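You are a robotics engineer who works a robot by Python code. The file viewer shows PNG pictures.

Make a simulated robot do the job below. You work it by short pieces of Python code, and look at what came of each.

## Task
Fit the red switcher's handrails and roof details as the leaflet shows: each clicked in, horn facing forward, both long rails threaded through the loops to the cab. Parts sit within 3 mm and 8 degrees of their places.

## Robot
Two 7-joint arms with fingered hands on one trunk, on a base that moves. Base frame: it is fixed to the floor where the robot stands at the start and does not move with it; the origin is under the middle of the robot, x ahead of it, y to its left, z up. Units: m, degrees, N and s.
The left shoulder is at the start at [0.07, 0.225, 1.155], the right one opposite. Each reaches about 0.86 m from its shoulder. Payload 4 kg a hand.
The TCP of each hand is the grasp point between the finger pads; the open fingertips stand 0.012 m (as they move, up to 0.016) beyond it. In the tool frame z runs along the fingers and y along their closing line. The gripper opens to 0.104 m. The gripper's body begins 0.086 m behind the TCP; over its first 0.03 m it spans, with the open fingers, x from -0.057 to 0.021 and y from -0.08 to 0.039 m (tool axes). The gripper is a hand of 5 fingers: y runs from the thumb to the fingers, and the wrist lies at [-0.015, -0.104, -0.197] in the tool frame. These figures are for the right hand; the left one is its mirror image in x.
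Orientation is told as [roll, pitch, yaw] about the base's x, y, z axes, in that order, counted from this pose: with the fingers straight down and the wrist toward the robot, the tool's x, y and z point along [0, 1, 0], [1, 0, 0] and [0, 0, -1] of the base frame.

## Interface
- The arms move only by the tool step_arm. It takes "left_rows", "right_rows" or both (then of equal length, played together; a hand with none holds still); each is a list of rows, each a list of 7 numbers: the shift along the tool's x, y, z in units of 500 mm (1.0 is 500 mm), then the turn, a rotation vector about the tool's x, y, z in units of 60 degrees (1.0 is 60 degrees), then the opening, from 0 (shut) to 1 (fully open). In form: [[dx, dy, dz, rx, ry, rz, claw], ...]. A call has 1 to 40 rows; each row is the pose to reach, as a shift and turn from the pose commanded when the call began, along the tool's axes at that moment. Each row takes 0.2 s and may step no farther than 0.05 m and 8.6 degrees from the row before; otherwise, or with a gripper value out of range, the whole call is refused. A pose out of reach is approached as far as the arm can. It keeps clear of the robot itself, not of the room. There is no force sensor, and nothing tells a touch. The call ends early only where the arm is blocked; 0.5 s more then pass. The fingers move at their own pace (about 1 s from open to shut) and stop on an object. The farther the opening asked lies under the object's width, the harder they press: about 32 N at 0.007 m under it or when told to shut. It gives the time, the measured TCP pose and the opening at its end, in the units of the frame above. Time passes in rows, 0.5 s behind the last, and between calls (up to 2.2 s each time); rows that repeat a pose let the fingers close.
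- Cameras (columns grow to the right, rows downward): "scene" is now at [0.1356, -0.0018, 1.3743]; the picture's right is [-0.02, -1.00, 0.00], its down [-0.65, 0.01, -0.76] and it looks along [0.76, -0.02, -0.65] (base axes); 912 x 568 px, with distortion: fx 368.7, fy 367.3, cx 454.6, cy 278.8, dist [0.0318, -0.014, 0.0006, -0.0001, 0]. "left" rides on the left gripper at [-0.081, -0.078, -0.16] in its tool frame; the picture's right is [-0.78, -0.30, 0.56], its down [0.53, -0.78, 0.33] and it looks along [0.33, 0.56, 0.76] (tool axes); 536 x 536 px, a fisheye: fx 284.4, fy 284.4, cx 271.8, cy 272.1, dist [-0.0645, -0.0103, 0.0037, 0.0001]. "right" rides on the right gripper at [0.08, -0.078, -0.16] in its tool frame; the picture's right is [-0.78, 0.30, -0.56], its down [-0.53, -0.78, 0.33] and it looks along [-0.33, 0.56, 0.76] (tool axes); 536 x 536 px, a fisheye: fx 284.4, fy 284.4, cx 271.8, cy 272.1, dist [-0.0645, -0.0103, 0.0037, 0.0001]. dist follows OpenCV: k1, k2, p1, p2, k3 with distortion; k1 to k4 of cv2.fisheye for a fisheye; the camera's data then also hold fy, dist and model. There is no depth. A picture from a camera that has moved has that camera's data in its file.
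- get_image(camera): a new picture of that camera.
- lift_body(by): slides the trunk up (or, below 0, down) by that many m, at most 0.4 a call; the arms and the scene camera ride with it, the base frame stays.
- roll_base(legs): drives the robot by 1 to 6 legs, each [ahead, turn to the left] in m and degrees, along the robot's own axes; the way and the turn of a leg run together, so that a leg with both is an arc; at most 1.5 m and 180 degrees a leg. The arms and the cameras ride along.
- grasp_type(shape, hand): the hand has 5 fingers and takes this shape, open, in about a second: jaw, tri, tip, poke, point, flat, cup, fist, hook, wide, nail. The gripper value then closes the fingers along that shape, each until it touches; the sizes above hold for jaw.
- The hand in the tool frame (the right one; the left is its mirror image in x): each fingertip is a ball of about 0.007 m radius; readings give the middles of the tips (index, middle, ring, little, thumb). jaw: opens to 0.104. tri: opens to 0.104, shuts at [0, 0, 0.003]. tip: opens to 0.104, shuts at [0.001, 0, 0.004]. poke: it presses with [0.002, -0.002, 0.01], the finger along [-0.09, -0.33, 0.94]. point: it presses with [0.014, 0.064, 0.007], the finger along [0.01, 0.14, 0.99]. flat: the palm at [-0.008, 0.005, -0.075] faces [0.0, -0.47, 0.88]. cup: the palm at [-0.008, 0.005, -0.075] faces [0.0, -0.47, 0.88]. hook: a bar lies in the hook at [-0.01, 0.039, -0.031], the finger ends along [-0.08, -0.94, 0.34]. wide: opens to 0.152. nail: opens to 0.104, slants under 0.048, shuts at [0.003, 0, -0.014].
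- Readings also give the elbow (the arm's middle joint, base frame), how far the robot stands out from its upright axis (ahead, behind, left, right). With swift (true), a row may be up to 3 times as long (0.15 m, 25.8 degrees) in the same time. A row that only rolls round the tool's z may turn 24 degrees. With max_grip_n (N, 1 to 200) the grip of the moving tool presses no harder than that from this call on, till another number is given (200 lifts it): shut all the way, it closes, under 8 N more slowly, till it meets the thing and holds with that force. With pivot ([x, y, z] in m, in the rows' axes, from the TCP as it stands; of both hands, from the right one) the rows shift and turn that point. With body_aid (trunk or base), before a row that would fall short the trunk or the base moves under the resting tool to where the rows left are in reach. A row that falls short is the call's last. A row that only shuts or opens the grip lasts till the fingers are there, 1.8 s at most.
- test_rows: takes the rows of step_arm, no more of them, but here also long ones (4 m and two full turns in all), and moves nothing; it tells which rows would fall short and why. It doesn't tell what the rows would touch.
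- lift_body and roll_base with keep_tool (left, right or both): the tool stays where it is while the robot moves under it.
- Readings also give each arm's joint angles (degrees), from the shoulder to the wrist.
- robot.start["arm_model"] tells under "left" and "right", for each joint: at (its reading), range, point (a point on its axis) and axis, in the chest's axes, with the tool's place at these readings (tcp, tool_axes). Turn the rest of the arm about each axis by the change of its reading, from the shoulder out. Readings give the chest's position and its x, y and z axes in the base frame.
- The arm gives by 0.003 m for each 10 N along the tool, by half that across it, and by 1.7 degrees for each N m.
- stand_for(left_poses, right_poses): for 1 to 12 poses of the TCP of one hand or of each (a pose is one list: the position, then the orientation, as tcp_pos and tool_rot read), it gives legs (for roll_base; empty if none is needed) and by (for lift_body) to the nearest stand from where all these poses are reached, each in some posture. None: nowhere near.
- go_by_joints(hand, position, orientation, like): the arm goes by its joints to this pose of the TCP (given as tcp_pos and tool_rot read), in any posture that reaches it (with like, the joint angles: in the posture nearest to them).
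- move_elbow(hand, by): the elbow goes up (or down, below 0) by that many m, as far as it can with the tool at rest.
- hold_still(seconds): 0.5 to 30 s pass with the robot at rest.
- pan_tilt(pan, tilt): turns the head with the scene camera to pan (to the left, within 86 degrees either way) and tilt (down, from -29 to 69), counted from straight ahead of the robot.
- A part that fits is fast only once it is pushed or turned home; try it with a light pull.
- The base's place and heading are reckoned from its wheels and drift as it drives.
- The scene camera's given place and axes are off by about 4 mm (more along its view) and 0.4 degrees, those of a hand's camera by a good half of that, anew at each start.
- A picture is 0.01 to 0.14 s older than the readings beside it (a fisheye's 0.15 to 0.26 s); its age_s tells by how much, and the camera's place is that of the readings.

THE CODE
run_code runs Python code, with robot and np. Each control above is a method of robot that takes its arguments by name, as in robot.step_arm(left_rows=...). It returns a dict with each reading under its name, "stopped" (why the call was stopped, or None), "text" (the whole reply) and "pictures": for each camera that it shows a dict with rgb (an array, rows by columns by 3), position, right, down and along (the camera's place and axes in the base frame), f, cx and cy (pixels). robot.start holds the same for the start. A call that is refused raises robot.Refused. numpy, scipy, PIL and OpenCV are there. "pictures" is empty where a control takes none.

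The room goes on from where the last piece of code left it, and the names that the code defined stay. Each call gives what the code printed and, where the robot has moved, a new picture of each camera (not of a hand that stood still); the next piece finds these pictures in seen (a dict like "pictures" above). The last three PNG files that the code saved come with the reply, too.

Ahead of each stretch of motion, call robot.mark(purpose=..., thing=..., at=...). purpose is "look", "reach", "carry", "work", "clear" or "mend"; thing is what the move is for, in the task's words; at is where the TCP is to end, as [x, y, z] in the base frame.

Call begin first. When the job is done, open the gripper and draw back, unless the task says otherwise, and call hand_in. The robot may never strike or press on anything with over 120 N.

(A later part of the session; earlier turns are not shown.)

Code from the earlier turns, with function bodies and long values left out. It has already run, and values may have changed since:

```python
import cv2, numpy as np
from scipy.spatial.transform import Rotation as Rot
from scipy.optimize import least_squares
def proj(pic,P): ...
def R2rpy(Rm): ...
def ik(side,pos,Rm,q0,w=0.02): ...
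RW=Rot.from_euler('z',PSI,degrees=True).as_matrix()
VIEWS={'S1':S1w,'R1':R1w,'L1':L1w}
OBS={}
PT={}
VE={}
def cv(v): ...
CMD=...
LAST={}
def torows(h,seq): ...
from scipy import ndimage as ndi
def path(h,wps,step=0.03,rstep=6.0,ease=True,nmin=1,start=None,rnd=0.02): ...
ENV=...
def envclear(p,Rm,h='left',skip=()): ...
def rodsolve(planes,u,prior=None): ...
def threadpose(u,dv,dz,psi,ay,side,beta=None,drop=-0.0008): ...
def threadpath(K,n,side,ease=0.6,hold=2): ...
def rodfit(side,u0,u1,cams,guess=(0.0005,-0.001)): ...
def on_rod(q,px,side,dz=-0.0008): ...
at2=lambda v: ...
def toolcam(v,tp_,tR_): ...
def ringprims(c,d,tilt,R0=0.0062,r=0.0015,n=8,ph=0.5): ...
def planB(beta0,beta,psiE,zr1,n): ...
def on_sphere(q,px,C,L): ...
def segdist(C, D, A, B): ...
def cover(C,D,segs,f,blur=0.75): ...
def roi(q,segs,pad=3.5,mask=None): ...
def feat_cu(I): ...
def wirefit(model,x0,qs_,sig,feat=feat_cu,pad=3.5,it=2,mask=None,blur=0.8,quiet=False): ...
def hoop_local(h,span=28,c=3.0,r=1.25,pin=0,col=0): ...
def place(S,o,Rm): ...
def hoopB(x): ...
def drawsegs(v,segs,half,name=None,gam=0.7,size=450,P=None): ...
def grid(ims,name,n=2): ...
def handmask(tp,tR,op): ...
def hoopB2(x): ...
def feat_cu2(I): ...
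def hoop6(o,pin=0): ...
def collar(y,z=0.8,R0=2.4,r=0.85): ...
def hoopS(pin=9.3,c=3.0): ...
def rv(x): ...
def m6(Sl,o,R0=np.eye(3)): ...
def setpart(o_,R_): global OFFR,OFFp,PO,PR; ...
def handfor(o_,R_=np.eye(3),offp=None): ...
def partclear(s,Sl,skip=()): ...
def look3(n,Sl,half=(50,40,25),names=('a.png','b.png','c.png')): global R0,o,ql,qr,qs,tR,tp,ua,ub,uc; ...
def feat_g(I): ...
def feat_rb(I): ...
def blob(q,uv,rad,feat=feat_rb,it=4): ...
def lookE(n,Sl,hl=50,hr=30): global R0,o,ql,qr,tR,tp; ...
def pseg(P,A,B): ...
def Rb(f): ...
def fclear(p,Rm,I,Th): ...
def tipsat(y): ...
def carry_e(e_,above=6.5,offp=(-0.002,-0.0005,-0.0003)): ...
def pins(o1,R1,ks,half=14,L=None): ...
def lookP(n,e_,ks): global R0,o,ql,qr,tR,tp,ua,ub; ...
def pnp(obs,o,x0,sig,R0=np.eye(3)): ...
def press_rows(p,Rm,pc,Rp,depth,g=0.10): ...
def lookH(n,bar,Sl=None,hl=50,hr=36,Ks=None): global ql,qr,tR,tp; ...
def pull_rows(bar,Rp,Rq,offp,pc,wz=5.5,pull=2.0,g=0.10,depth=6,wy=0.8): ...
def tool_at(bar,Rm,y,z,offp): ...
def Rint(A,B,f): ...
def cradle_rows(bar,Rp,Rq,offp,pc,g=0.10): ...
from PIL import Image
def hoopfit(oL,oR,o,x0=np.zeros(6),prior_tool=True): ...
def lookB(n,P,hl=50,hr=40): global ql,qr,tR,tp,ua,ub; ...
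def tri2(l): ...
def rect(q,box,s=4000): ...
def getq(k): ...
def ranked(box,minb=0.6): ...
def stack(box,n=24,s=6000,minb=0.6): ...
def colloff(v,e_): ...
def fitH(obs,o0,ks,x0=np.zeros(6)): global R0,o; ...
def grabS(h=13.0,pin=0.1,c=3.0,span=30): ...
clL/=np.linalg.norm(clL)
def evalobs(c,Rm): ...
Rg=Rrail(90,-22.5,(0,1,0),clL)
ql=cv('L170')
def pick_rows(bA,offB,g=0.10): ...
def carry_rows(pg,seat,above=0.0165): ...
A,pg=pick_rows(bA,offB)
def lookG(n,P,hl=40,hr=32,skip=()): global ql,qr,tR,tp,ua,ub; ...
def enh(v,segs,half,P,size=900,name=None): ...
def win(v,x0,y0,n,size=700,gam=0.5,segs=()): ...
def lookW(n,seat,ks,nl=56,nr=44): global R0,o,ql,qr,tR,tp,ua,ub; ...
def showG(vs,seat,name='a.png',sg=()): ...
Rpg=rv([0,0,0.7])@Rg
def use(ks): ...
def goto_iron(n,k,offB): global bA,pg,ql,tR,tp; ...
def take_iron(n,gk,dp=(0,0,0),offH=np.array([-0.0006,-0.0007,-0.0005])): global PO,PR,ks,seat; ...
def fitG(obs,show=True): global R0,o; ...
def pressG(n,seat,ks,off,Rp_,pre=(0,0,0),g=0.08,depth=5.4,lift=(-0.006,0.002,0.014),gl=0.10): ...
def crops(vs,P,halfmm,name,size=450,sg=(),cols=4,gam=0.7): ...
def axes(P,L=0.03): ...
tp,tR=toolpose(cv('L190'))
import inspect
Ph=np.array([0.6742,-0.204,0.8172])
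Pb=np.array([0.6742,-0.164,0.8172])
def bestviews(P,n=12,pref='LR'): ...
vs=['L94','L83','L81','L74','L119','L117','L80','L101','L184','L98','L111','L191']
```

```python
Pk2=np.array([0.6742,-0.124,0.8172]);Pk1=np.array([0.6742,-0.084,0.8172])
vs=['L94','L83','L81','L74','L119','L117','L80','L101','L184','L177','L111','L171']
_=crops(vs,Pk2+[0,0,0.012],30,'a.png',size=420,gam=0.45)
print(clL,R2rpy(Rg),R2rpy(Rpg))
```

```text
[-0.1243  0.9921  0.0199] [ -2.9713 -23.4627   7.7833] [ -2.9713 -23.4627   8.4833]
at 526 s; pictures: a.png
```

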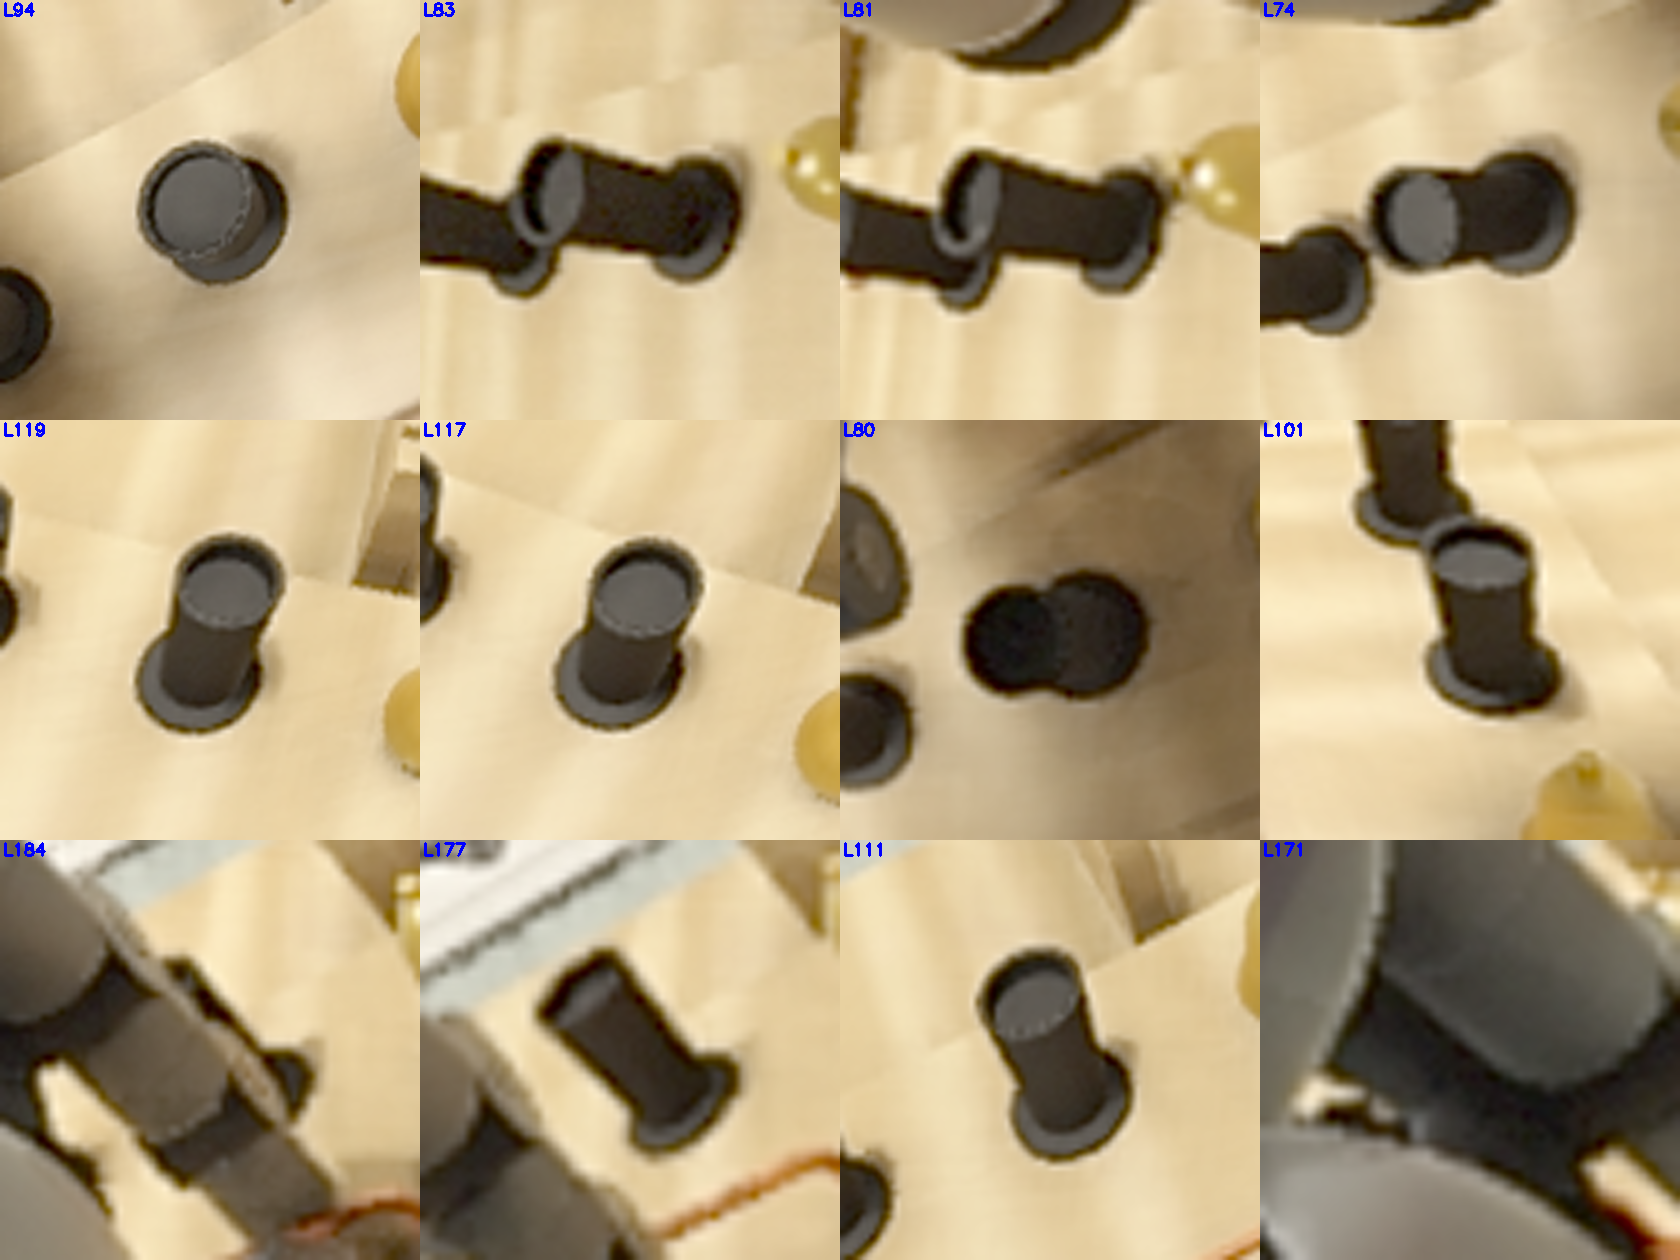

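```python
ANG=np.linspace(0,2*np.pi,48,endpoint=False)
def ring(r,z): return np.c_[r*np.cos(ANG),r*np.sin(ANG),np.full(48,z)]
def revol(prof,axis='z',z0=0):
    out=[np.r_[ring(*a),ring(*b)] for a,b in zip(prof,prof[1:]) if abs(a[1]-b[1])>1e-9]
    if axis=='x': out=[np.c_[P[:,2],P[:,0],P[:,1]+z0] for P in out]
    return out
def boxp(a,b): return np.array([[x,y,z] for x in(a[0],b[0]) for y in(a[1],b[1]) for z in(a[2],b[2])],float)
def hulls(parts,q,o,Rm,sh=(0,0)): return [cv2.convexHull((proj(q,o+P@Rm.T/1000)+sh).astype(np.float32)) for P in parts]
def sdf(H,pts): return np.array([max(cv2.pointPolygonTest(h,(float(a),float(b)),True) for h in H) for a,b in pts])
def outline(H,step=0.8):
    P=[];N=[];K=[]
    for j,h in enumerate(H):
        h=h[:,0].astype(float);c=h.mean(0);hh=np.r_[h,h[:1]];d=np.r_[0,np.cumsum(np.linalg.norm(np.diff(hh,axis=0),axis=1))]
        for s in np.arange(0,d[-1],step):
            i=min(np.searchsorted(d,s,side='right')-1,len(h)-1);t=(hh[i+1]-hh[i]);t/=np.linalg.norm(t)+1e-9;p=hh[i]+t*(s-d[i]);n=np.array([t[1],-t[0]]);n*=np.sign(n@(p-c));P.append(p);N.append(n);K.append(j)
    P,N,K=map(np.array,(P,N,K));ok=(sdf(H,P)<0.03)&(sdf(H,P+N*1.2)<-0.9);return P[ok],N[ok],K[ok]
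def edges(q,H,feat,rng=2.0,thr=8,keep=None,sign=1):
    P,N,K=outline(H);t=np.arange(-rng-1,rng+1.01,0.2);F=feat(q['f32'].astype(float))
    X=P[:,None]+N[:,None]*t[None,:,None];V=ndi.map_coordinates(F,[X[...,1],X[...,0]],order=3,mode='nearest');G=np.gradient(V,0.2,axis=1);G=G*sign if sign else abs(G);G=ndi.gaussian_filter1d(G,1.5,axis=1)
    G[:,:5]=0;G[:,-5:]=0;i=G.argmax(1);ok=(G.max(1)>thr)&(i>5)&(i<len(t)-6);E=P+N*t[i][:,None]
    if keep is not None: ok&=keep(P,K)
    return E[ok]
def showsil(items,half,name,size=420,cols=4,gam=0.6):
    ims=[]
    for v,H,E in items:
        q=cv(v);c=np.vstack([h[:,0] for h in H]);c=((c.min(0)+c.max(0))/2).astype(int);x0,y0=np.clip(c-half,0,np.array(q['f32'].shape[1::-1])-2*half);s=size/(2*half)
        im,_=win(v,x0,y0,2*half,size,gam)
        for p in outline(H,0.35)[0]: cv2.circle(im,tuple(np.round((p-[x0,y0]+.5)*s-.5).astype(int).tolist()),1,(0,255,255),-1)
        for p in E: cv2.circle(im,tuple(np.round((p-[x0,y0]+.5)*s-.5).astype(int).tolist()),2,(0,255,0),-1)
        cv2.putText(im,v,(3,15),0,0.55,(0,0,255),2);ims.append(im)
    while len(ims)%cols: ims.append(ims[0]*0)
    Image.fromarray(np.vstack([np.hstack(ims[i:i+cols]) for i in range(0,len(ims),cols)])).save(name)
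def shapefit(model,x0,sig,P0,vs,feat,thr=8,sign=1,shs=None,name='a.png',half=30,rngs=(3,2,1.2)):
    x=np.r_[x0,0,0,np.zeros(2*len(vs))];n=len(x0);qs=[cv(v) for v in vs];xi=x.copy()
    shs=shs or {};sg=np.r_[sig,2,2,np.repeat([shs.get(v,0.25 if v in VE else 1.0) for v in vs],2)]
    HH_=lambda x:[hulls(model(x[:n]),q,P0+[x[n]/1000,x[n+1]/1000,0],np.eye(3),x[n+2+2*i:n+4+2*i]) for i,q in enumerate(qs)]
    for rng in rngs:
        Es=[edges(q,H,feat,rng,thr,sign=sign)[::2] for q,H in zip(qs,HH_(x))]
        f=lambda y:np.r_[np.concatenate([sdf(H,E)/0.6 for H,E in zip(HH_(y-10),Es)]),(y-10-xi)/sg]
        x=least_squares(f,x+10,diff_step=2e-3,loss='cauchy',f_scale=1,max_nfev=8).x-10
    print('shape',x[:n].round(2),'pos',(P0[:2]*1000+x[n:n+2]).round(2),'shifts',dict(zip(vs,x[n+2:].reshape(-1,2).round(1).tolist())))
    showsil(list(zip(vs,HH_(x),Es)),half,name);return x[:n],P0+[x[n]/1000,x[n+1]/1000,0]
lum=lambda I:I.mean(2)
def stackM(x,peg=0): 
    rf,hf,r0,r1,h=x[:5];return revol([(rf,0),(rf,hf),(r0,hf),(r1,h)])+(revol([(2.4,-peg),(2.4,0)]) if peg else [])
vs=['L94','L83','L74','L119','L117','L80','L177','L111'];print([(v,v in VE,sum(1 for w,k in OBS if w==v)) for v in vs])
xs,Pk2=shapefit(stackM,[9.5,1.5,6.5,7.3,26],[2,1,2,2,3],Pk2,vs,lum)
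```

```text
[('L94', True, 3), ('L83', True, 0), ('L74', True, 6), ('L119', True, 5), ('L117', True, 8), ('L80', True, 8), ('L177', False, 0), ('L111', True, 6)]
shape [ 9.98  1.39  6.27  7.92 25.7 ] pos [ 674.12 -123.85] shifts {'L94': [0.4, -0.4], 'L83': [-0.7, -1.0], 'L74': [-0.1, 0.2], 'L119': [-0.2, 0.3], 'L117': [0.0, -0.1], 'L80': [0.2, 0.0], 'L177': [-0.3, -0.6], 'L111': [-0.0, 0.0]}
at 526 s; pictures: a.png
```

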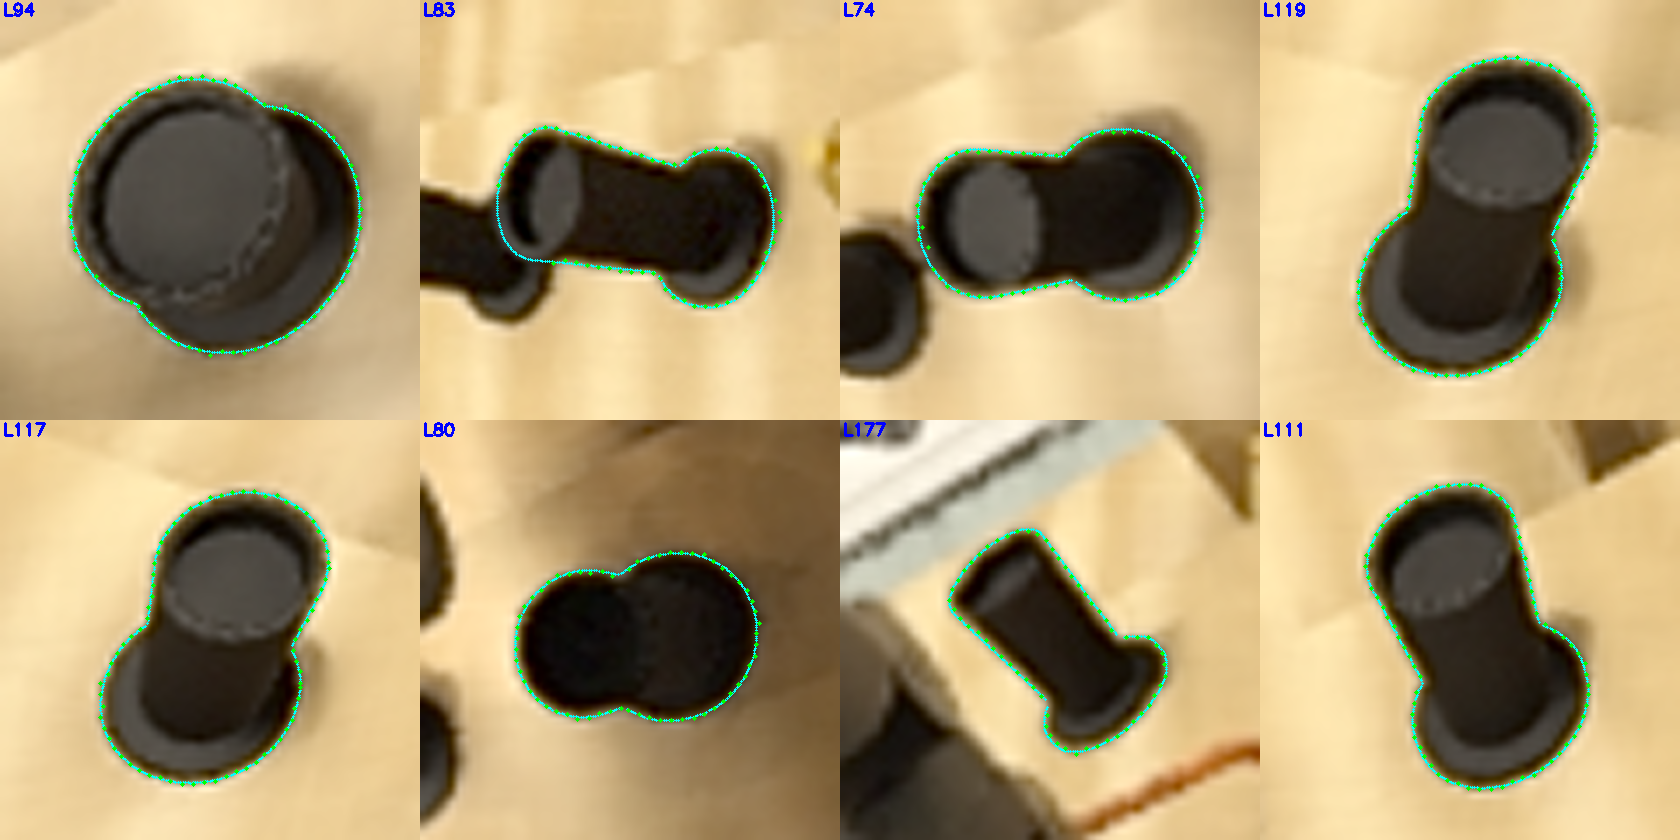

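```python
_,Pk1=shapefit(stackM,xs,[.05]*5,Pk1,['L94','L74','L80','L111','L110','L120','L79','L77'],lum,name='a.png')
ZB=[0,2,5,9,14,18,20.5]
def bellM(x,peg=0):
    z0,ht,hk=x[7:10];zs=z0+(np.array(ZB)/20.5)*(ht-z0)
    return revol(list(zip(x[:7],zs))+[(1.6,ht),(1.6,hk)])+(revol([(2.4,-peg),(2.4,z0)]) if peg else [])
blue=lambda I:255*I[...,2]/(I[...,0]+8)
xb,Pb=shapefit(bellM,[9.8,9.2,7.8,6.8,6.2,4.5,2,1,21,24],[1.5]*7+[1.5,2,2],Pb,['L94','L83','L81','L74','L119','L117','L184','L111'],blue,thr=10,name='b.png',half=24)
```

```text
shape [10.    1.4   6.27  7.91 25.69] pos [674.2  -83.76] shifts {'L94': [0.0, -0.0], 'L74': [-0.1, 0.2], 'L80': [0.0, 0.1], 'L111': [-0.1, -0.0], 'L110': [0.0, 0.0], 'L120': [0.0, 0.0], 'L79': [0.0, -0.0], 'L77': [0.8, -0.5]}
shape [ 9.96  9.66  7.37  7.22  6.49  4.81  1.92  1.1  19.85 20.73] pos [ 674.02 -163.88] shifts {'L94': [0.9, -1.4], 'L83': [-0.5, -1.2], 'L81': [0.0, -0.1], 'L74': [0.3, 0.2], 'L119': [-0.1, 0.3], 'L117': [0.3, -0.1], 'L184': [-0.5, -0.1], 'L111': [-0.0, 0.2]}
at 526 s; pictures: a.png, b.png
```

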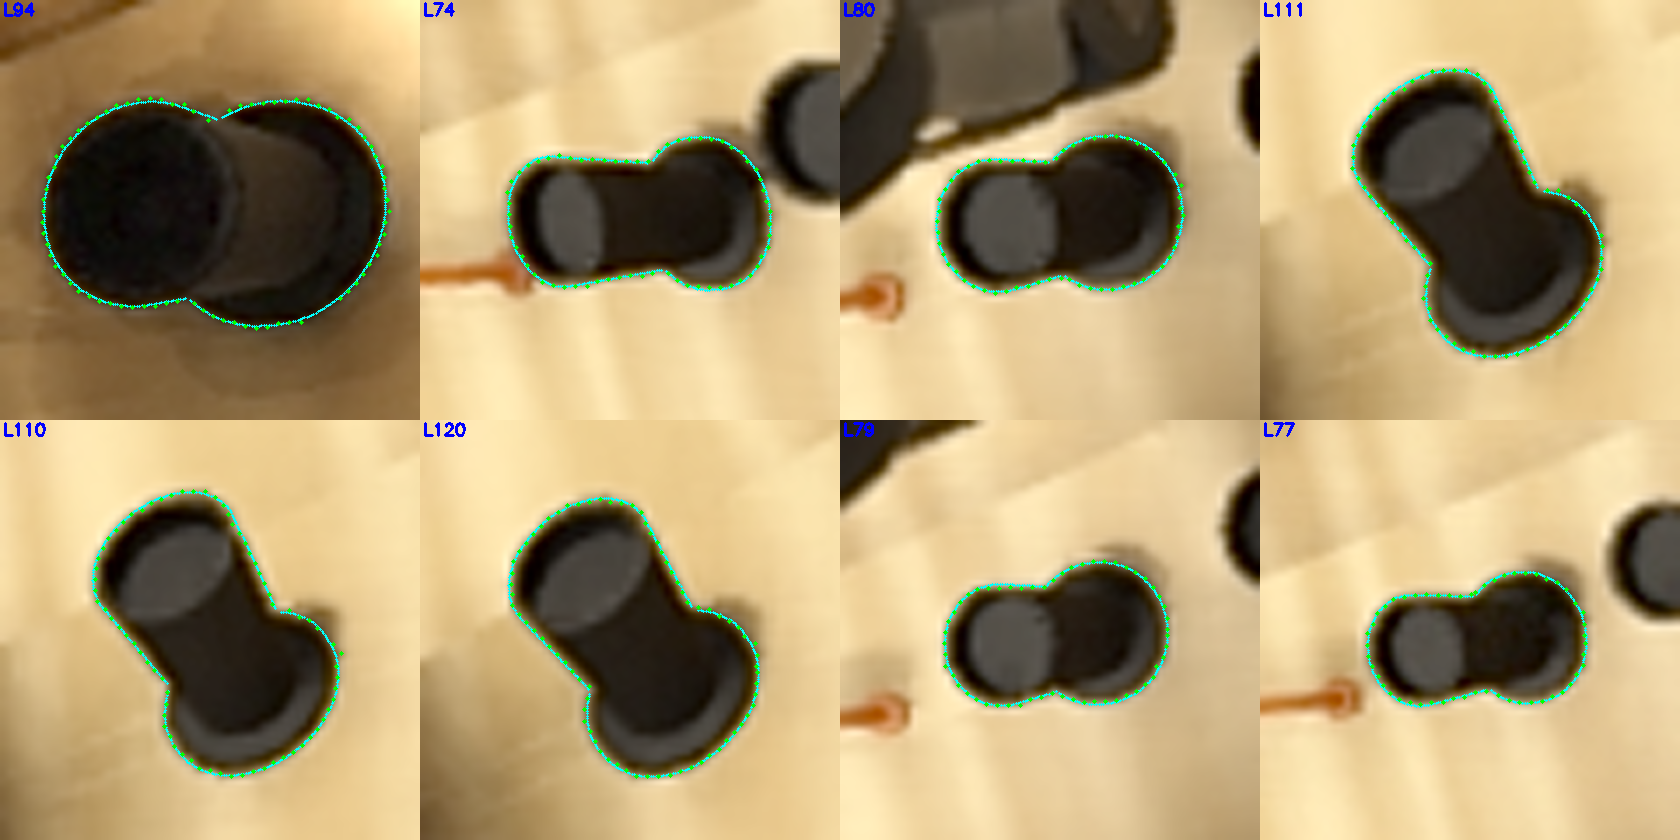

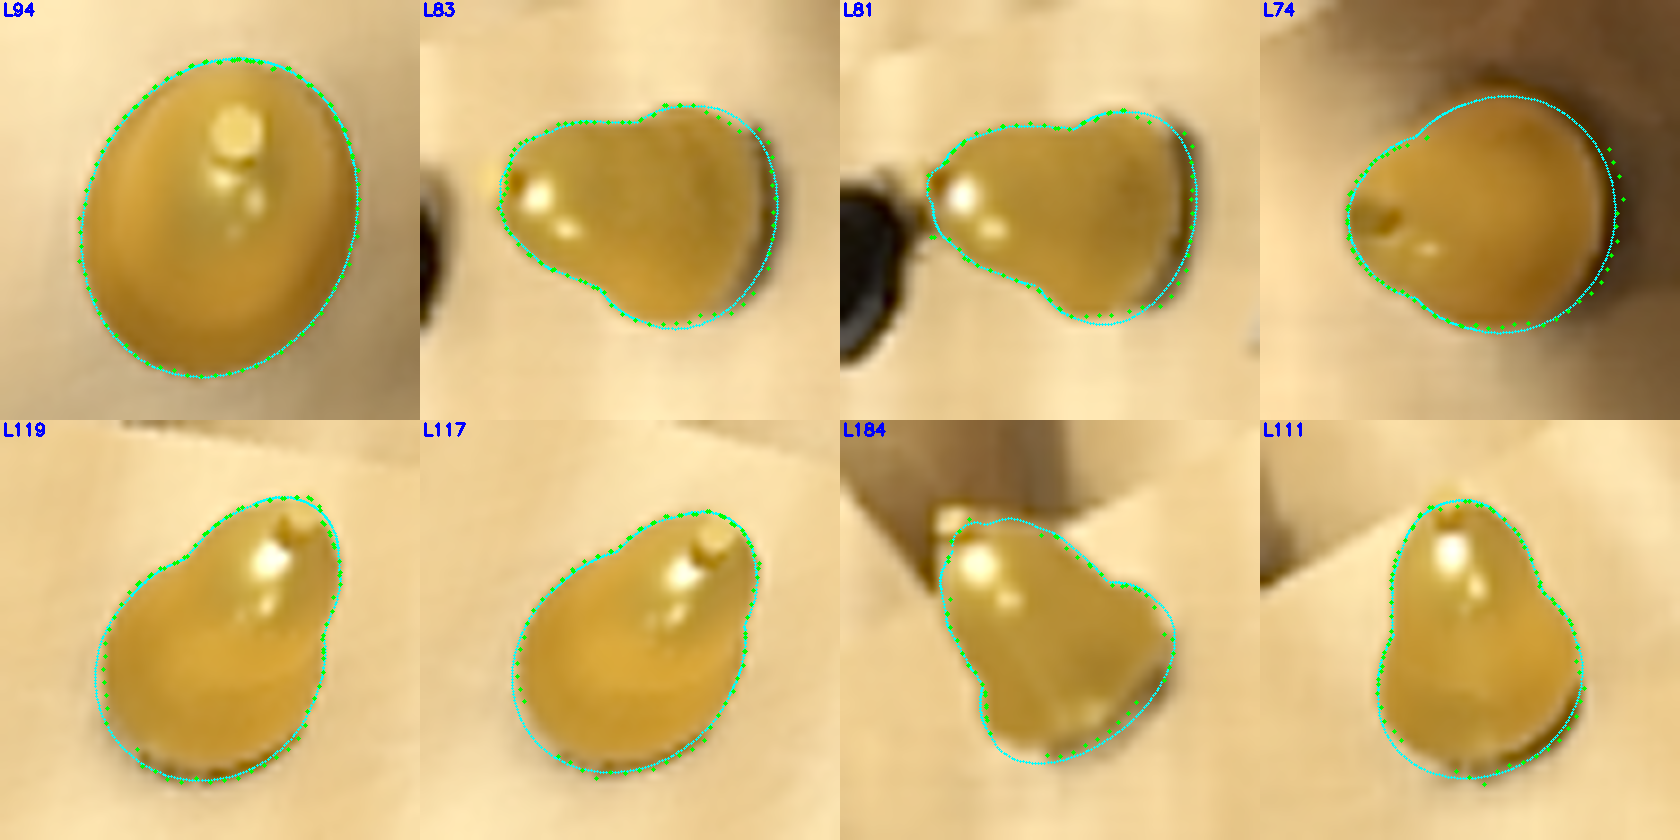

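```python
def hornM(x,peg=0):
    bx,by,bh,za,xm,rm,xf,rf,rt,xc,xe,rc=x[:12]
    return [boxp((-bx,-by,0),(bx,by,bh))]+revol([(rm,xm),(rf,xf),(rt,xf+7),(rt,xc),(rc,xc),(rc,xe)],'x',za)+(revol([(2.4,-peg),(2.4,0)]) if peg else [])
grey=lambda I:-255*I[...,2]/(I[...,0]+8)
xh,Ph=shapefit(hornM,[6,5.5,9,12.5,-20.7,7.2,-12,3.8,3,8,15,4.7],[1.5]*12,Ph,['L83','L81','L74','L119','L80','L184','L111','L191'],grey,thr=7,name='a.png',half=34)
```

```text
shape [  6.26   5.78   7.23  13.77 -19.8    7.18  -9.99   3.42   2.75   8.51  14.92   4.06] pos [ 675.07 -204.08] shifts {'L83': [-0.5, 0.1], 'L81': [-0.6, -1.1], 'L74': [0.0, -0.1], 'L119': [-0.1, 0.4], 'L80': [0.3, -0.3], 'L184': [-1.9, 0.0], 'L111': [0.0, -0.3], 'L191': [-2.4, -0.7]}
at 526 s; pictures: a.png
```

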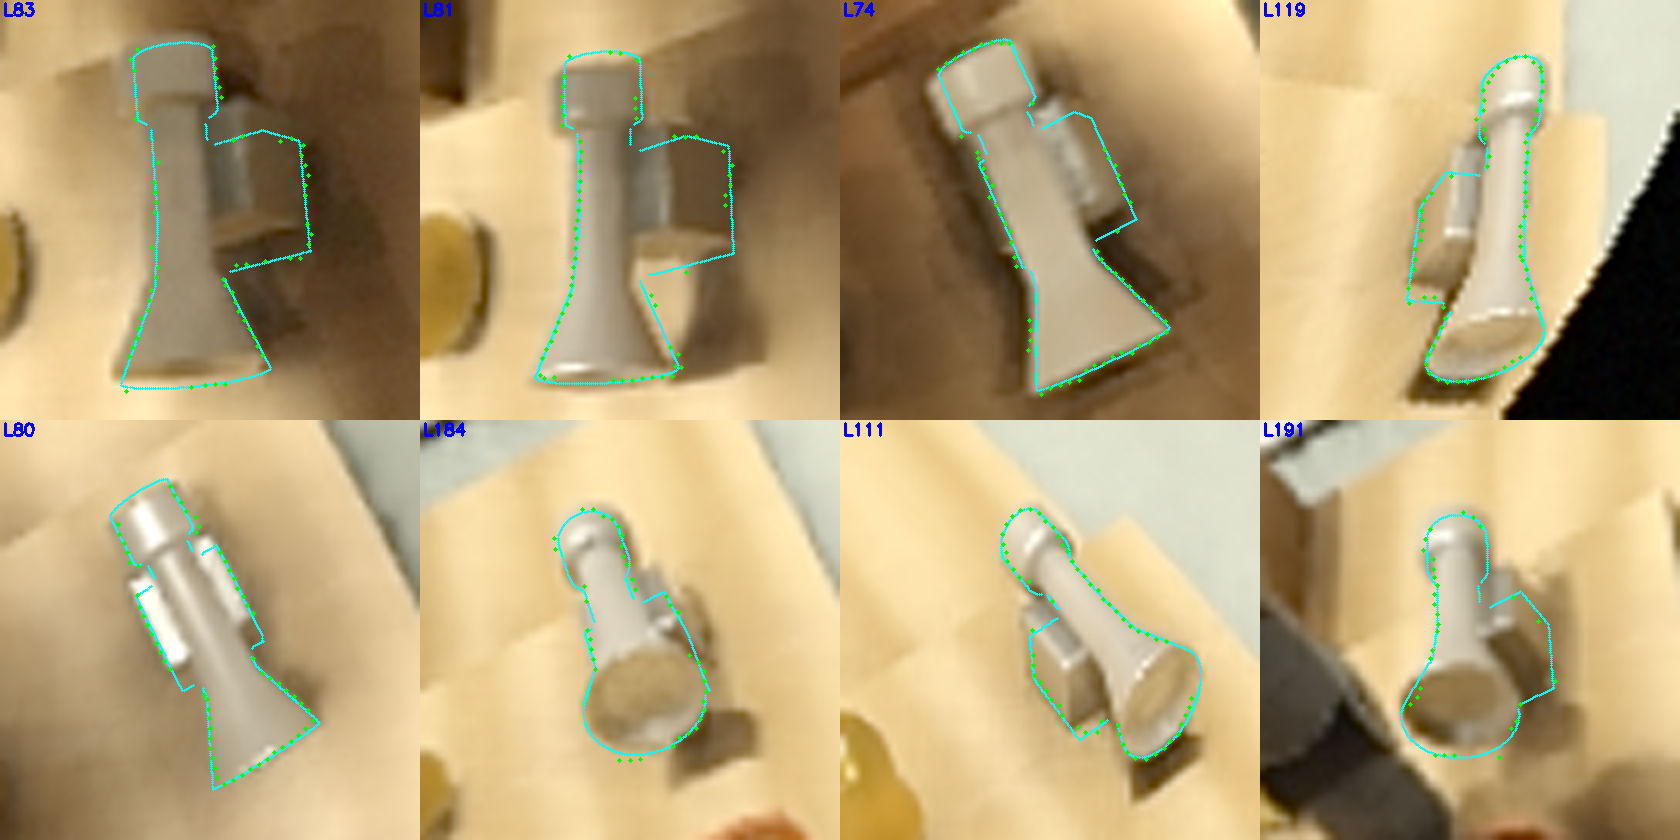

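```python
def boxsegs(a,b,o,Rm=np.eye(3)):
    P=boxp(a,b);return [(o+Rm@P[i]/1000,o+Rm@P[j]/1000,0) for i in range(8) for j in range(i) if (P[i]!=P[j]).sum()==1]
Ph=np.array([0.6742,-0.2039,0.8172])
def circ(r,x,za,o,Rm=np.eye(3)):
    P=np.c_[np.full(17,x),r*np.cos(np.linspace(0,2*np.pi,17)),za+r*np.sin(np.linspace(0,2*np.pi,17))];P=o+P@Rm.T/1000;return [(a,b,0) for a,b in zip(P,P[1:])]
sg=boxsegs((-5,-6,0),(8,6,10),Ph)+circ(7.3,-19,14,Ph)+circ(4.7,9.5,14,Ph)+circ(4.7,15.5,14,Ph)
uu=crops(['L81','L74','L119','L80','L111','L94'],Ph+[0,0,0.010],24,'a.png',size=600,sg=sg,cols=3)
```

```text
at 526 s; pictures: a.png
```

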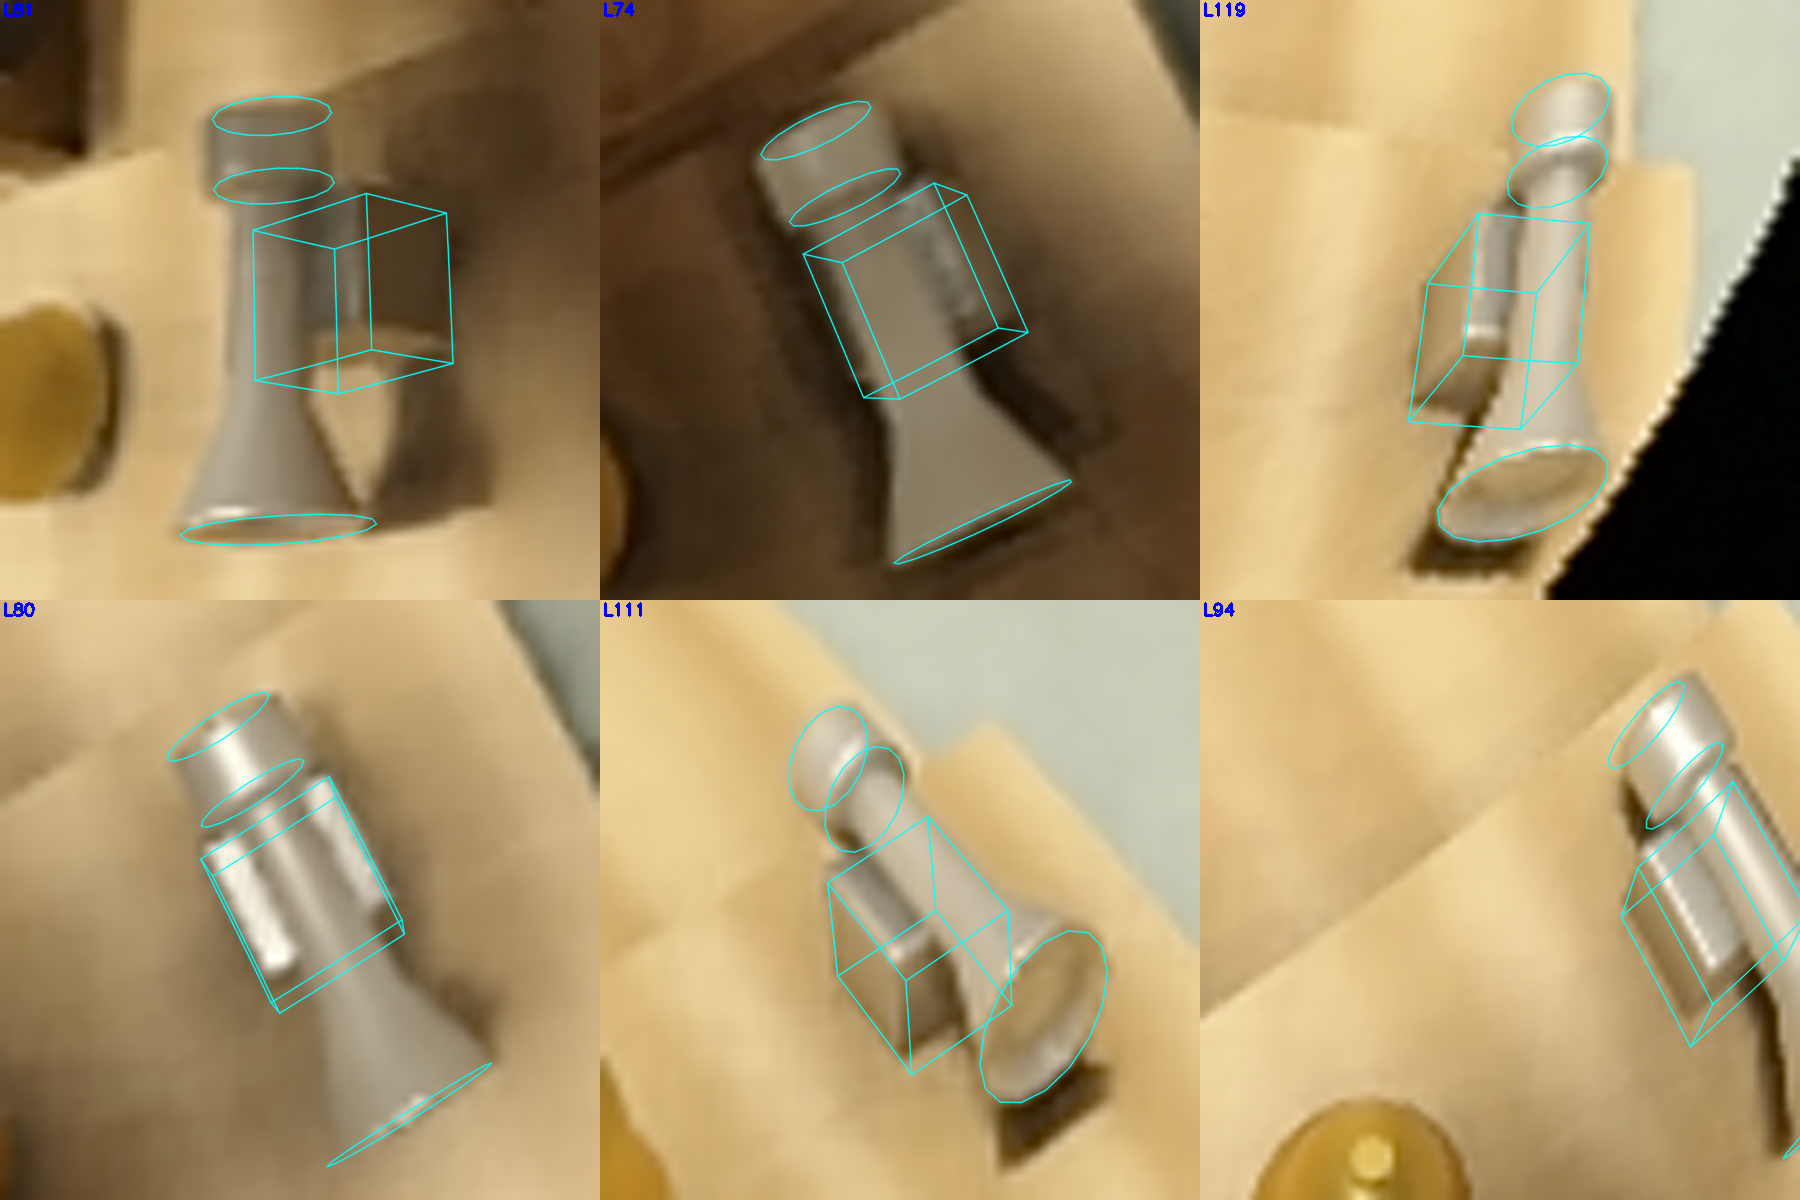

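```python
Ph=np.array([0.6772,-0.2039,0.8172])
def Rpin(yaw,tilt,cl):
    cl=np.array(cl,float);cl/=np.linalg.norm(cl);z=np.array([0,0,1.])-cl*cl[2];z/=np.linalg.norm(z);T=np.stack([np.cross(cl,z),cl,z],1)
    d=np.array([np.cos(np.radians(yaw)),np.sin(np.radians(yaw)),0]);Z=np.array([0,0,-1.]);Wm=np.stack([np.cross(d,Z),d,Z],1)
    return Rot.from_rotvec(d*np.radians(tilt)).as_matrix()@Wm@T.T
print(LAST['left_fingertips'],[k for k in LAST if k!='pictures' and k!='text'])
print(LAST.get('left_joints'),[(j['range']) for j in robot.start['arm_model']['left']['joints']] if 'joints' in robot.start['arm_model']['left'] else robot.start['arm_model']['left'])
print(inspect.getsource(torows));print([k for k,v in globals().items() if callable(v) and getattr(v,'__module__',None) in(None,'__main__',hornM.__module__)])
```

```text
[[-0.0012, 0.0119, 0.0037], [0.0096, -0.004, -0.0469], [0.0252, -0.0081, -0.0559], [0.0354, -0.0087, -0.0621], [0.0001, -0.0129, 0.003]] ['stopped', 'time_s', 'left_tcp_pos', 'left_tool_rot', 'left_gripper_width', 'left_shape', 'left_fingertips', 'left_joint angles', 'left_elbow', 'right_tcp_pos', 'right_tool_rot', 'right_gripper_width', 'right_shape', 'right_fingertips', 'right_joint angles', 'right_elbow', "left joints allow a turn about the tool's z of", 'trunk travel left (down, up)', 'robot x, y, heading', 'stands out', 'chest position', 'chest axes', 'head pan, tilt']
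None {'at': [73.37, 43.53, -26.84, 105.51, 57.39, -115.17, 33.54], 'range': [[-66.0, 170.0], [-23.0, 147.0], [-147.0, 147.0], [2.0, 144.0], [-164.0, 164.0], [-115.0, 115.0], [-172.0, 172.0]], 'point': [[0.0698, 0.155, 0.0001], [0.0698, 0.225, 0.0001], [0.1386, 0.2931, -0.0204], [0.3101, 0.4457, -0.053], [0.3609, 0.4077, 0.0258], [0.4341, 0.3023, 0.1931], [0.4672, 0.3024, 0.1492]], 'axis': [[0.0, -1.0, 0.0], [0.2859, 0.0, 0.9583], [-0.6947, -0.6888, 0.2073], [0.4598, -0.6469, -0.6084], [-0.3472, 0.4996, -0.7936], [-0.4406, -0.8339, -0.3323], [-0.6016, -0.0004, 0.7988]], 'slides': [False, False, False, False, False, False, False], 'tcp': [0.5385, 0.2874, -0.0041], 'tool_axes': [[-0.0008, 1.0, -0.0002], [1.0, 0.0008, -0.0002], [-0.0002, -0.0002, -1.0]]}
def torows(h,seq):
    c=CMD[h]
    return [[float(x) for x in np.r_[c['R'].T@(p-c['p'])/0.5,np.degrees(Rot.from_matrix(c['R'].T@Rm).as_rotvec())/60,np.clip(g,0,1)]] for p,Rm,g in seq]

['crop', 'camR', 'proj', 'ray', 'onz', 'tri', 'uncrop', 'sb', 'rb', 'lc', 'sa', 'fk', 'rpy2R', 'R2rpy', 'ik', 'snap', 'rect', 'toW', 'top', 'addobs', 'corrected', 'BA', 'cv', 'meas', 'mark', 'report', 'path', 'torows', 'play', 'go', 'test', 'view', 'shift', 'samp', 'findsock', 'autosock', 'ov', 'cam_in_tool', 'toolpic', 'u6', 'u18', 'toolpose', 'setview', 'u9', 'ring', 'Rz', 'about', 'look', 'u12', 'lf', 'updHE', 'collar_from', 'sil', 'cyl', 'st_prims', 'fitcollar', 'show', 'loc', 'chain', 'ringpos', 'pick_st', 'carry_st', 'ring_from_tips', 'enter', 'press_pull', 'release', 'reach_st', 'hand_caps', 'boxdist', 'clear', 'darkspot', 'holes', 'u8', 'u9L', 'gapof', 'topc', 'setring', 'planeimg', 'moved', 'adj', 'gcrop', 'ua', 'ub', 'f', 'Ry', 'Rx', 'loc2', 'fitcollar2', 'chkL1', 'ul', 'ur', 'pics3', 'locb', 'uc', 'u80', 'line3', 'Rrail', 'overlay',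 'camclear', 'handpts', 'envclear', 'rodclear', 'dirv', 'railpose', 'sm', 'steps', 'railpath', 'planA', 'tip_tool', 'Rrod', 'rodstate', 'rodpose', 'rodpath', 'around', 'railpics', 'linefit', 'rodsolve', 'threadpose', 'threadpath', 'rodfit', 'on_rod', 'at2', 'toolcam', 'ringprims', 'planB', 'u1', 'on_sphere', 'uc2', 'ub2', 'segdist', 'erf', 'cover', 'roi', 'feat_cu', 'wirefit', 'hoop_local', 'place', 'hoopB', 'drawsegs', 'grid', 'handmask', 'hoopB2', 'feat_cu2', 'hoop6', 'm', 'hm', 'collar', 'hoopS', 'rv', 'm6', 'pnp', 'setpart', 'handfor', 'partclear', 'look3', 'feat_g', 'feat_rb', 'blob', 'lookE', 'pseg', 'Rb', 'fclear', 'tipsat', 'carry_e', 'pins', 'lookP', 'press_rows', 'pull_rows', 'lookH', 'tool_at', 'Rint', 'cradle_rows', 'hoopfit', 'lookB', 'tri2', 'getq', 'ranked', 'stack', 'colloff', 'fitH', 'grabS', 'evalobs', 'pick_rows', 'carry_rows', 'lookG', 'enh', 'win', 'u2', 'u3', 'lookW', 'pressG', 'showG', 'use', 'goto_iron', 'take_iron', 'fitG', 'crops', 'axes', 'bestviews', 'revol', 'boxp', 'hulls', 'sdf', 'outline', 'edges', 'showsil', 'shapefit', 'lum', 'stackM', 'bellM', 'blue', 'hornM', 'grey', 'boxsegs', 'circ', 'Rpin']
at 526 s; pictures: none, as the robot has not moved
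```

```python
print(LAST['left_joint angles'],LAST['left_elbow'],LAST['chest position'],LAST['trunk travel left (down, up)'])
clS=[-0.05,1,0.02]
def tst(poses):
    r=robot.test_rows(left_rows=torows('left',[(p,Rm,0.2) for p,Rm in poses]));return r['text'][:260]
for yaw in(-20,-45,-70):
  for tilt in(-15,0,15,30):
    Rm=Rpin(yaw,tilt,clS)
    print(yaw,tilt,R2rpy(Rm).round(0),Rm[:,2].round(2),tst([(Pk2+[0,0,0.15],Rm),(Pk2+[0,0,0.024],Rm),(Pk2+[0,0,0.15],Rm),(PT['st1']+[0,0,0.05],Rm),(PT['st1']+[0,0,0.022],Rm),(PT['bell']+[0,0,0.015],Rm)]))
```

```text
[87.3, -4.0, -92.9, 106.1, 29.4, -111.5, 108.4] [0.5034, 0.0217, 1.1412] [0.1505, -0.2334, 1.1565] [-0.65, 0.29]
-20 -15 [-15.  -0. -17.] [-0.07 -0.25 -0.97] every row is in reach
left fingertips at the last pose, as now bent (base frame): [[0.702, -0.248, 0.963], [0.688, -0.224, 1.009], [0.687, -0.206, 1.014], [0.686, -0.194, 1.017], [0.677, -0.245, 0.963]]
-20 0 [ -0.  -1. -17.] [ 0.02 -0.01 -1.  ] every row is in reach
left fingertips at the last pose, as now bent (base frame): [[0.702, -0.247, 0.962], [0.686, -0.236, 1.013], [0.685, -0.219, 1.022], [0.684, -0.208, 1.028], [0.677, -0.244, 0.963]]
-20 15 [ 15.  -2. -18.] [ 0.11  0.24 -0.97] every row is in reach
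left fingertips at the last pose, as now bent (base frame): [[0.702, -0.246, 0.962], [0.685, -0.248, 1.014], [0.682, -0.235, 1.026], [0.681, -0.225, 1.035], [0.678, -0.243, 0.963]]
-20 30 [ 30.  -2. -18.] [ 0.19  0.46 -0.87] every row is in reach
left fingertips at the last pose, as now bent (base frame): [[0.703, -0.246, 0.963], [0.683, -0.26, 1.011], [0.68, -0.25, 1.027], [0.678, -0.244, 1.037], [0.678, -0.242, 0.963]]
-45 -15 [-15.  -0. -42.] [-0.17 -0.2  -0.97] every row is in reach
left fingertips at the last pose, as now bent (base frame): [[0.7, -0.253, 0.963], [0.697, -0.225, 1.009], [0.704, -0.208, 1.014], [0.708, -0.197, 1.017], [0.679, -0.239, 0.963]]
-45 0 [ -0.  -1. -42.] [ 0.01 -0.01 -1.  ] every row is in reach
left fingertips at the last pose, as now bent (base frame): [[0.7, -0.252, 0.962], [0.691, -0.235, 1.013], [0.696, -0.22, 1.022], [0.7, -0.209, 1.028], [0.679, -0.239, 0.963]]
-45 15 [ 15.  -2. -43.] [ 0.2   0.17 -0.97] every row is in reach
left fingertips at the last pose, as now bent (base frame): [[0.701, -0.251, 0.962], [0.684, -0.245, 1.014], [0.688, -0.232, 1.026], [0.69, -0.223, 1.035], [0.68, -0.238, 0.963]]
-45 30 [ 30.  -2. -43.] [ 0.37  0.34 -0.87] every row is in reach
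left fingertips at the last pose, as now bent (base frame): [[0.701, -0.251, 0.963], [0.677, -0.255, 1.011], [0.679, -0.246, 1.027], [0.68, -0.239, 1.037], [0.68, -0.237, 0.963]]
-70 -15 [-15.  -0. -67.] [-0.24 -0.11 -0.97] every row is in reach
left fingertips at the last pose, as now bent (base frame): [[0.696, -0.256, 0.963], [0.705, -0.23, 1.009], [0.718, -0.217, 1.014], [0.727, -0.209, 1.017], [0.682, -0.235, 0.963]]
-70 0 [ -0.  -1. -67.] [ 0.01 -0.02 -1.  ] every row is in reach
left fingertips at the last pose, as now bent (base frame): [[0.696, -0.256, 0.962], [0.695, -0.236, 1.013], [0.706, -0.224, 1.022], [0.714, -0.216, 1.028], [0.683, -0.235, 0.963]]
-70 15 [ 15.  -2. -68.] [ 0.25  0.07 -0.97] every row is in reach
left fingertips at the last pose, as now bent (base frame): [[0.697, -0.255, 0.962], [0.684, -0.243, 1.014], [0.693, -0.232, 1.026], [0.7, -0.225, 1.035], [0.684, -0.234, 0.963]]
-70 30 [ 30.  -2. -68.] [ 0.48  0.15 -0.87] every row is in reach
left fingertips at the last pose, as now bent (base frame): [[0.698, -0.255, 0.963], [0.674, -0.249, 1.011], [0.68, -0.241, 1.027], [0.684, -0.235, 1.037], [0.685, -0.234, 0.963]]
at 526 s; pictures: scene
```

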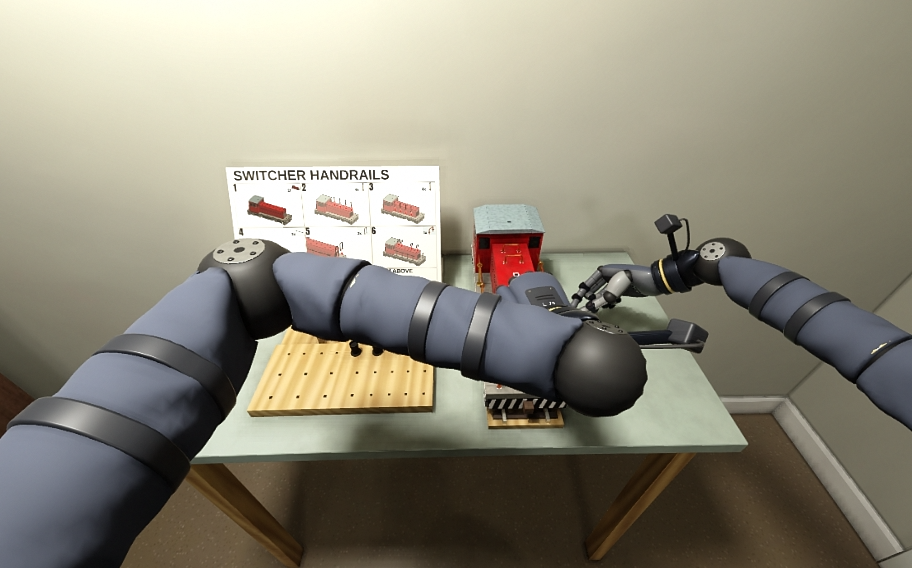

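```python
CH=np.array(LAST['chest position']);CA=np.array(LAST['chest axes']).T;q0=np.array(LAST['left_joint angles'])
def ikW(p,Rm,q=None):
    q_,e1,e2=ik('left',CA.T@(RW@p-CH),CA.T@RW@Rm,q0 if q is None else q);return q_.round().astype(int).tolist(),round(e1,1)
print(ikW(CMD['left']['p'],CMD['left']['R']))
for yaw in(-30,-45,-60,-90):
  for tilt in(0,15,30):
    Rm=Rpin(yaw,tilt,clS);print(yaw,tilt,ikW(Pk2+[0,0,0.024],Rm),ikW(PT['st1']+[0,0,0.022],Rm),ikW(PT['bell']+[0,0,0.015],Rm))
for tilt in(0,15,30,45):
    Rm=Rpin(-90,tilt,clS);print('horn',tilt,ikW(Ph+[0,0,0.014],Rm),ikW(PT['horn']+[0,0,0.014],Rm),ikW(PT['horn']+[0,0,0.04],Rm))
```

```text
([106, -8, -107, 106, 48, -99, 125], np.float64(0.0))
-30 0 ([57, 43, -68, 103, 48, -60, 32], np.float64(0.0)) ([87, 2, -84, 69, 60, -66, 44], np.float64(0.0)) ([91, 8, -90, 95, 57, -72, 65], np.float64(0.0))
-30 15 ([60, 40, -75, 107, 32, -69, 37], np.float64(0.0)) ([90, -3, -88, 68, 52, -73, 44], np.float64(0.0)) ([96, 1, -96, 92, 54, -80, 65], np.float64(0.0))
-30 30 ([60, 35, -79, 108, 17, -80, 37], np.float64(0.0)) ([90, -9, -91, 65, 42, -81, 41], np.float64(0.0)) ([98, -7, -101, 89, 51, -88, 63], np.float64(0.0))
-45 0 ([56, 44, -65, 98, 62, -56, 8], np.float64(0.0)) ([85, 4, -80, 66, 68, -61, 23], np.float64(0.0)) ([86, 11, -85, 94, 61, -66, 45], np.float64(0.0))
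-45 15 ([56, 43, -68, 106, 41, -60, 16], np.float64(0.0)) ([87, 1, -84, 71, 55, -66, 28], np.float64(0.0)) ([91, 6, -91, 96, 52, -73, 49], np.float64(0.0))
-45 30 ([52, 40, -69, 111, 21, -68, 18], np.float64(0.0)) ([87, -3, -88, 74, 41, -73, 30], np.float64(0.0)) ([94, 0, -97, 96, 45, -82, 50], np.float64(0.0))
-60 0 ([56, 42, -62, 92, 76, -57, -17], np.float64(0.0)) ([84, 3, -77, 61, 79, -60, -1], np.float64(0.0)) ([83, 12, -81, 91, 70, -62, 23], np.float64(0.0))
-60 15 ([53, 44, -63, 103, 55, -55, -8], np.float64(0.0)) ([85, 4, -81, 71, 62, -60, 8], np.float64(0.0)) ([86, 10, -86, 97, 55, -67, 30], np.float64(0.0))
-60 30 ([47, 43, -62, 110, 32, -56, -3], np.float64(0.0)) ([84, 3, -83, 78, 44, -64, 14], np.float64(0.0)) ([88, 6, -91, 101, 41, -74, 34], np.float64(0.0))
-90 0 ([61, 36, -63, 77, 97, -70, -57], np.float64(0.0)) ([85, -5, -71, 37, 99, -72, -49], np.float64(0.0)) ([81, 10, -75, 78, 92, -65, -23], np.float64(0.0))
-90 15 ([54, 42, -59, 91, 86, -59, -57], np.float64(0.0)) ([82, 4, -74, 61, 87, -60, -40], np.float64(0.0)) ([80, 13, -78, 91, 76, -59, -15], np.float64(0.0))
-90 30 ([45, 45, -54, 101, 72, -49, -57], np.float64(0.0)) ([79, 9, -75, 76, 68, -52, -31], np.float64(0.0)) ([77, 15, -79, 101, 55, -58, -8], np.float64(0.0))
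horn 0 ([62, 26, -66, 74, 92, -67, -51], np.float64(0.0)) ([91, -16, -64, 7, 99, -65, -69], np.float64(41.3)) ([93, -16, -65, 7, 101, -67, -67], np.float64(41.8))
horn 15 ([56, 32, -64, 88, 78, -57, -48], np.float64(0.0)) ([91, -17, -60, 7, 91, -60, -75], np.float64(20.0)) ([93, -17, -60, 7, 92, -62, -74], np.float64(20.7))
horn 30 ([48, 35, -60, 99, 61, -49, -46], np.float64(0.0)) ([88, -13, -67, 20, 90, -52, -73], np.float64(0.0)) ([91, -14, -66, 18, 91, -55, -74], np.float64(0.0))
horn 45 ([38, 35, -55, 105, 42, -41, -47], np.float64(0.0)) ([82, 0, -74, 49, 73, -39, -55], np.float64(0.0)) ([85, 0, -74, 49, 74, -41, -55], np.float64(0.0))
at 526 s; pictures: none, as the robot has not moved
```

```python
Rk=Rpin(-45,8,[-0.05,1,0.015]);PC=np.array([-0.0007,0.0017,0.0058])
def goto_part(n,thing,P0,hz,Rm,g,off,parts,via=None):
    global pg,ql,tp,tR
    pg=P0+[0,0,hz/1000]-Rm@PC-off;p0=CMD['left']['p'].copy();Rc=CMD['left']['R'].copy()
    wp=via or [(np.array([0.7*p0[0]+0.3*pg[0]-0.008,-0.315,max(p0[2]+0.012,1.003)]),Rint(Rc,Rm,0.35),g),(np.array([0.25*p0[0]+0.75*pg[0]-0.005,0.4*-0.29+0.6*pg[1],0.94]),Rint(Rc,Rm,0.8),g)]
    S=path('left',wp+[(pg+[0,0,0.03],Rm,g),(pg,Rm,g)],step=0.04,rstep=6.5);S=S[:-1]+[(pg+[0,0,0.004],Rm,g)]+[(pg,Rm,g)]*4
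    print([min((v,k_) for k_,v in envclear(p,R_).items() if k_!='parts') for p,R_,_ in S[:-3]],[np.round((p-pg)*1000).tolist() for p,_,_ in S[-9:-3]])
    t=robot.test_rows(left_rows=torows('left',S))['text']
    if not t.startswith('every'): print(t);return
    return S
S=goto_part(197,'stack',Pk2,16,Rk,0.22,np.array([-0.0008,-0.0006,-0.0012]),None);print(len(S))
```

```text
[(14, 'g4'), (15, 'g4'), (20, 'g4'), (33, 'g4'), (50, 'g4'), (50, 'stL'), (62, 'stL'), (84, 'stL'), (103, 'stL'), (82, 'board'), (61, 'board'), (43, 'board'), (24, 'board'), (16, 'board'), (12, 'board')] [[-16.0, -39.0, 71.0], [-8.0, -19.0, 50.0], [-1.0, -2.0, 32.0], [0.0, 0.0, 13.0], [0.0, 0.0, 4.0], [0.0, 0.0, 0.0]]
18
at 526 s; pictures: scene
```

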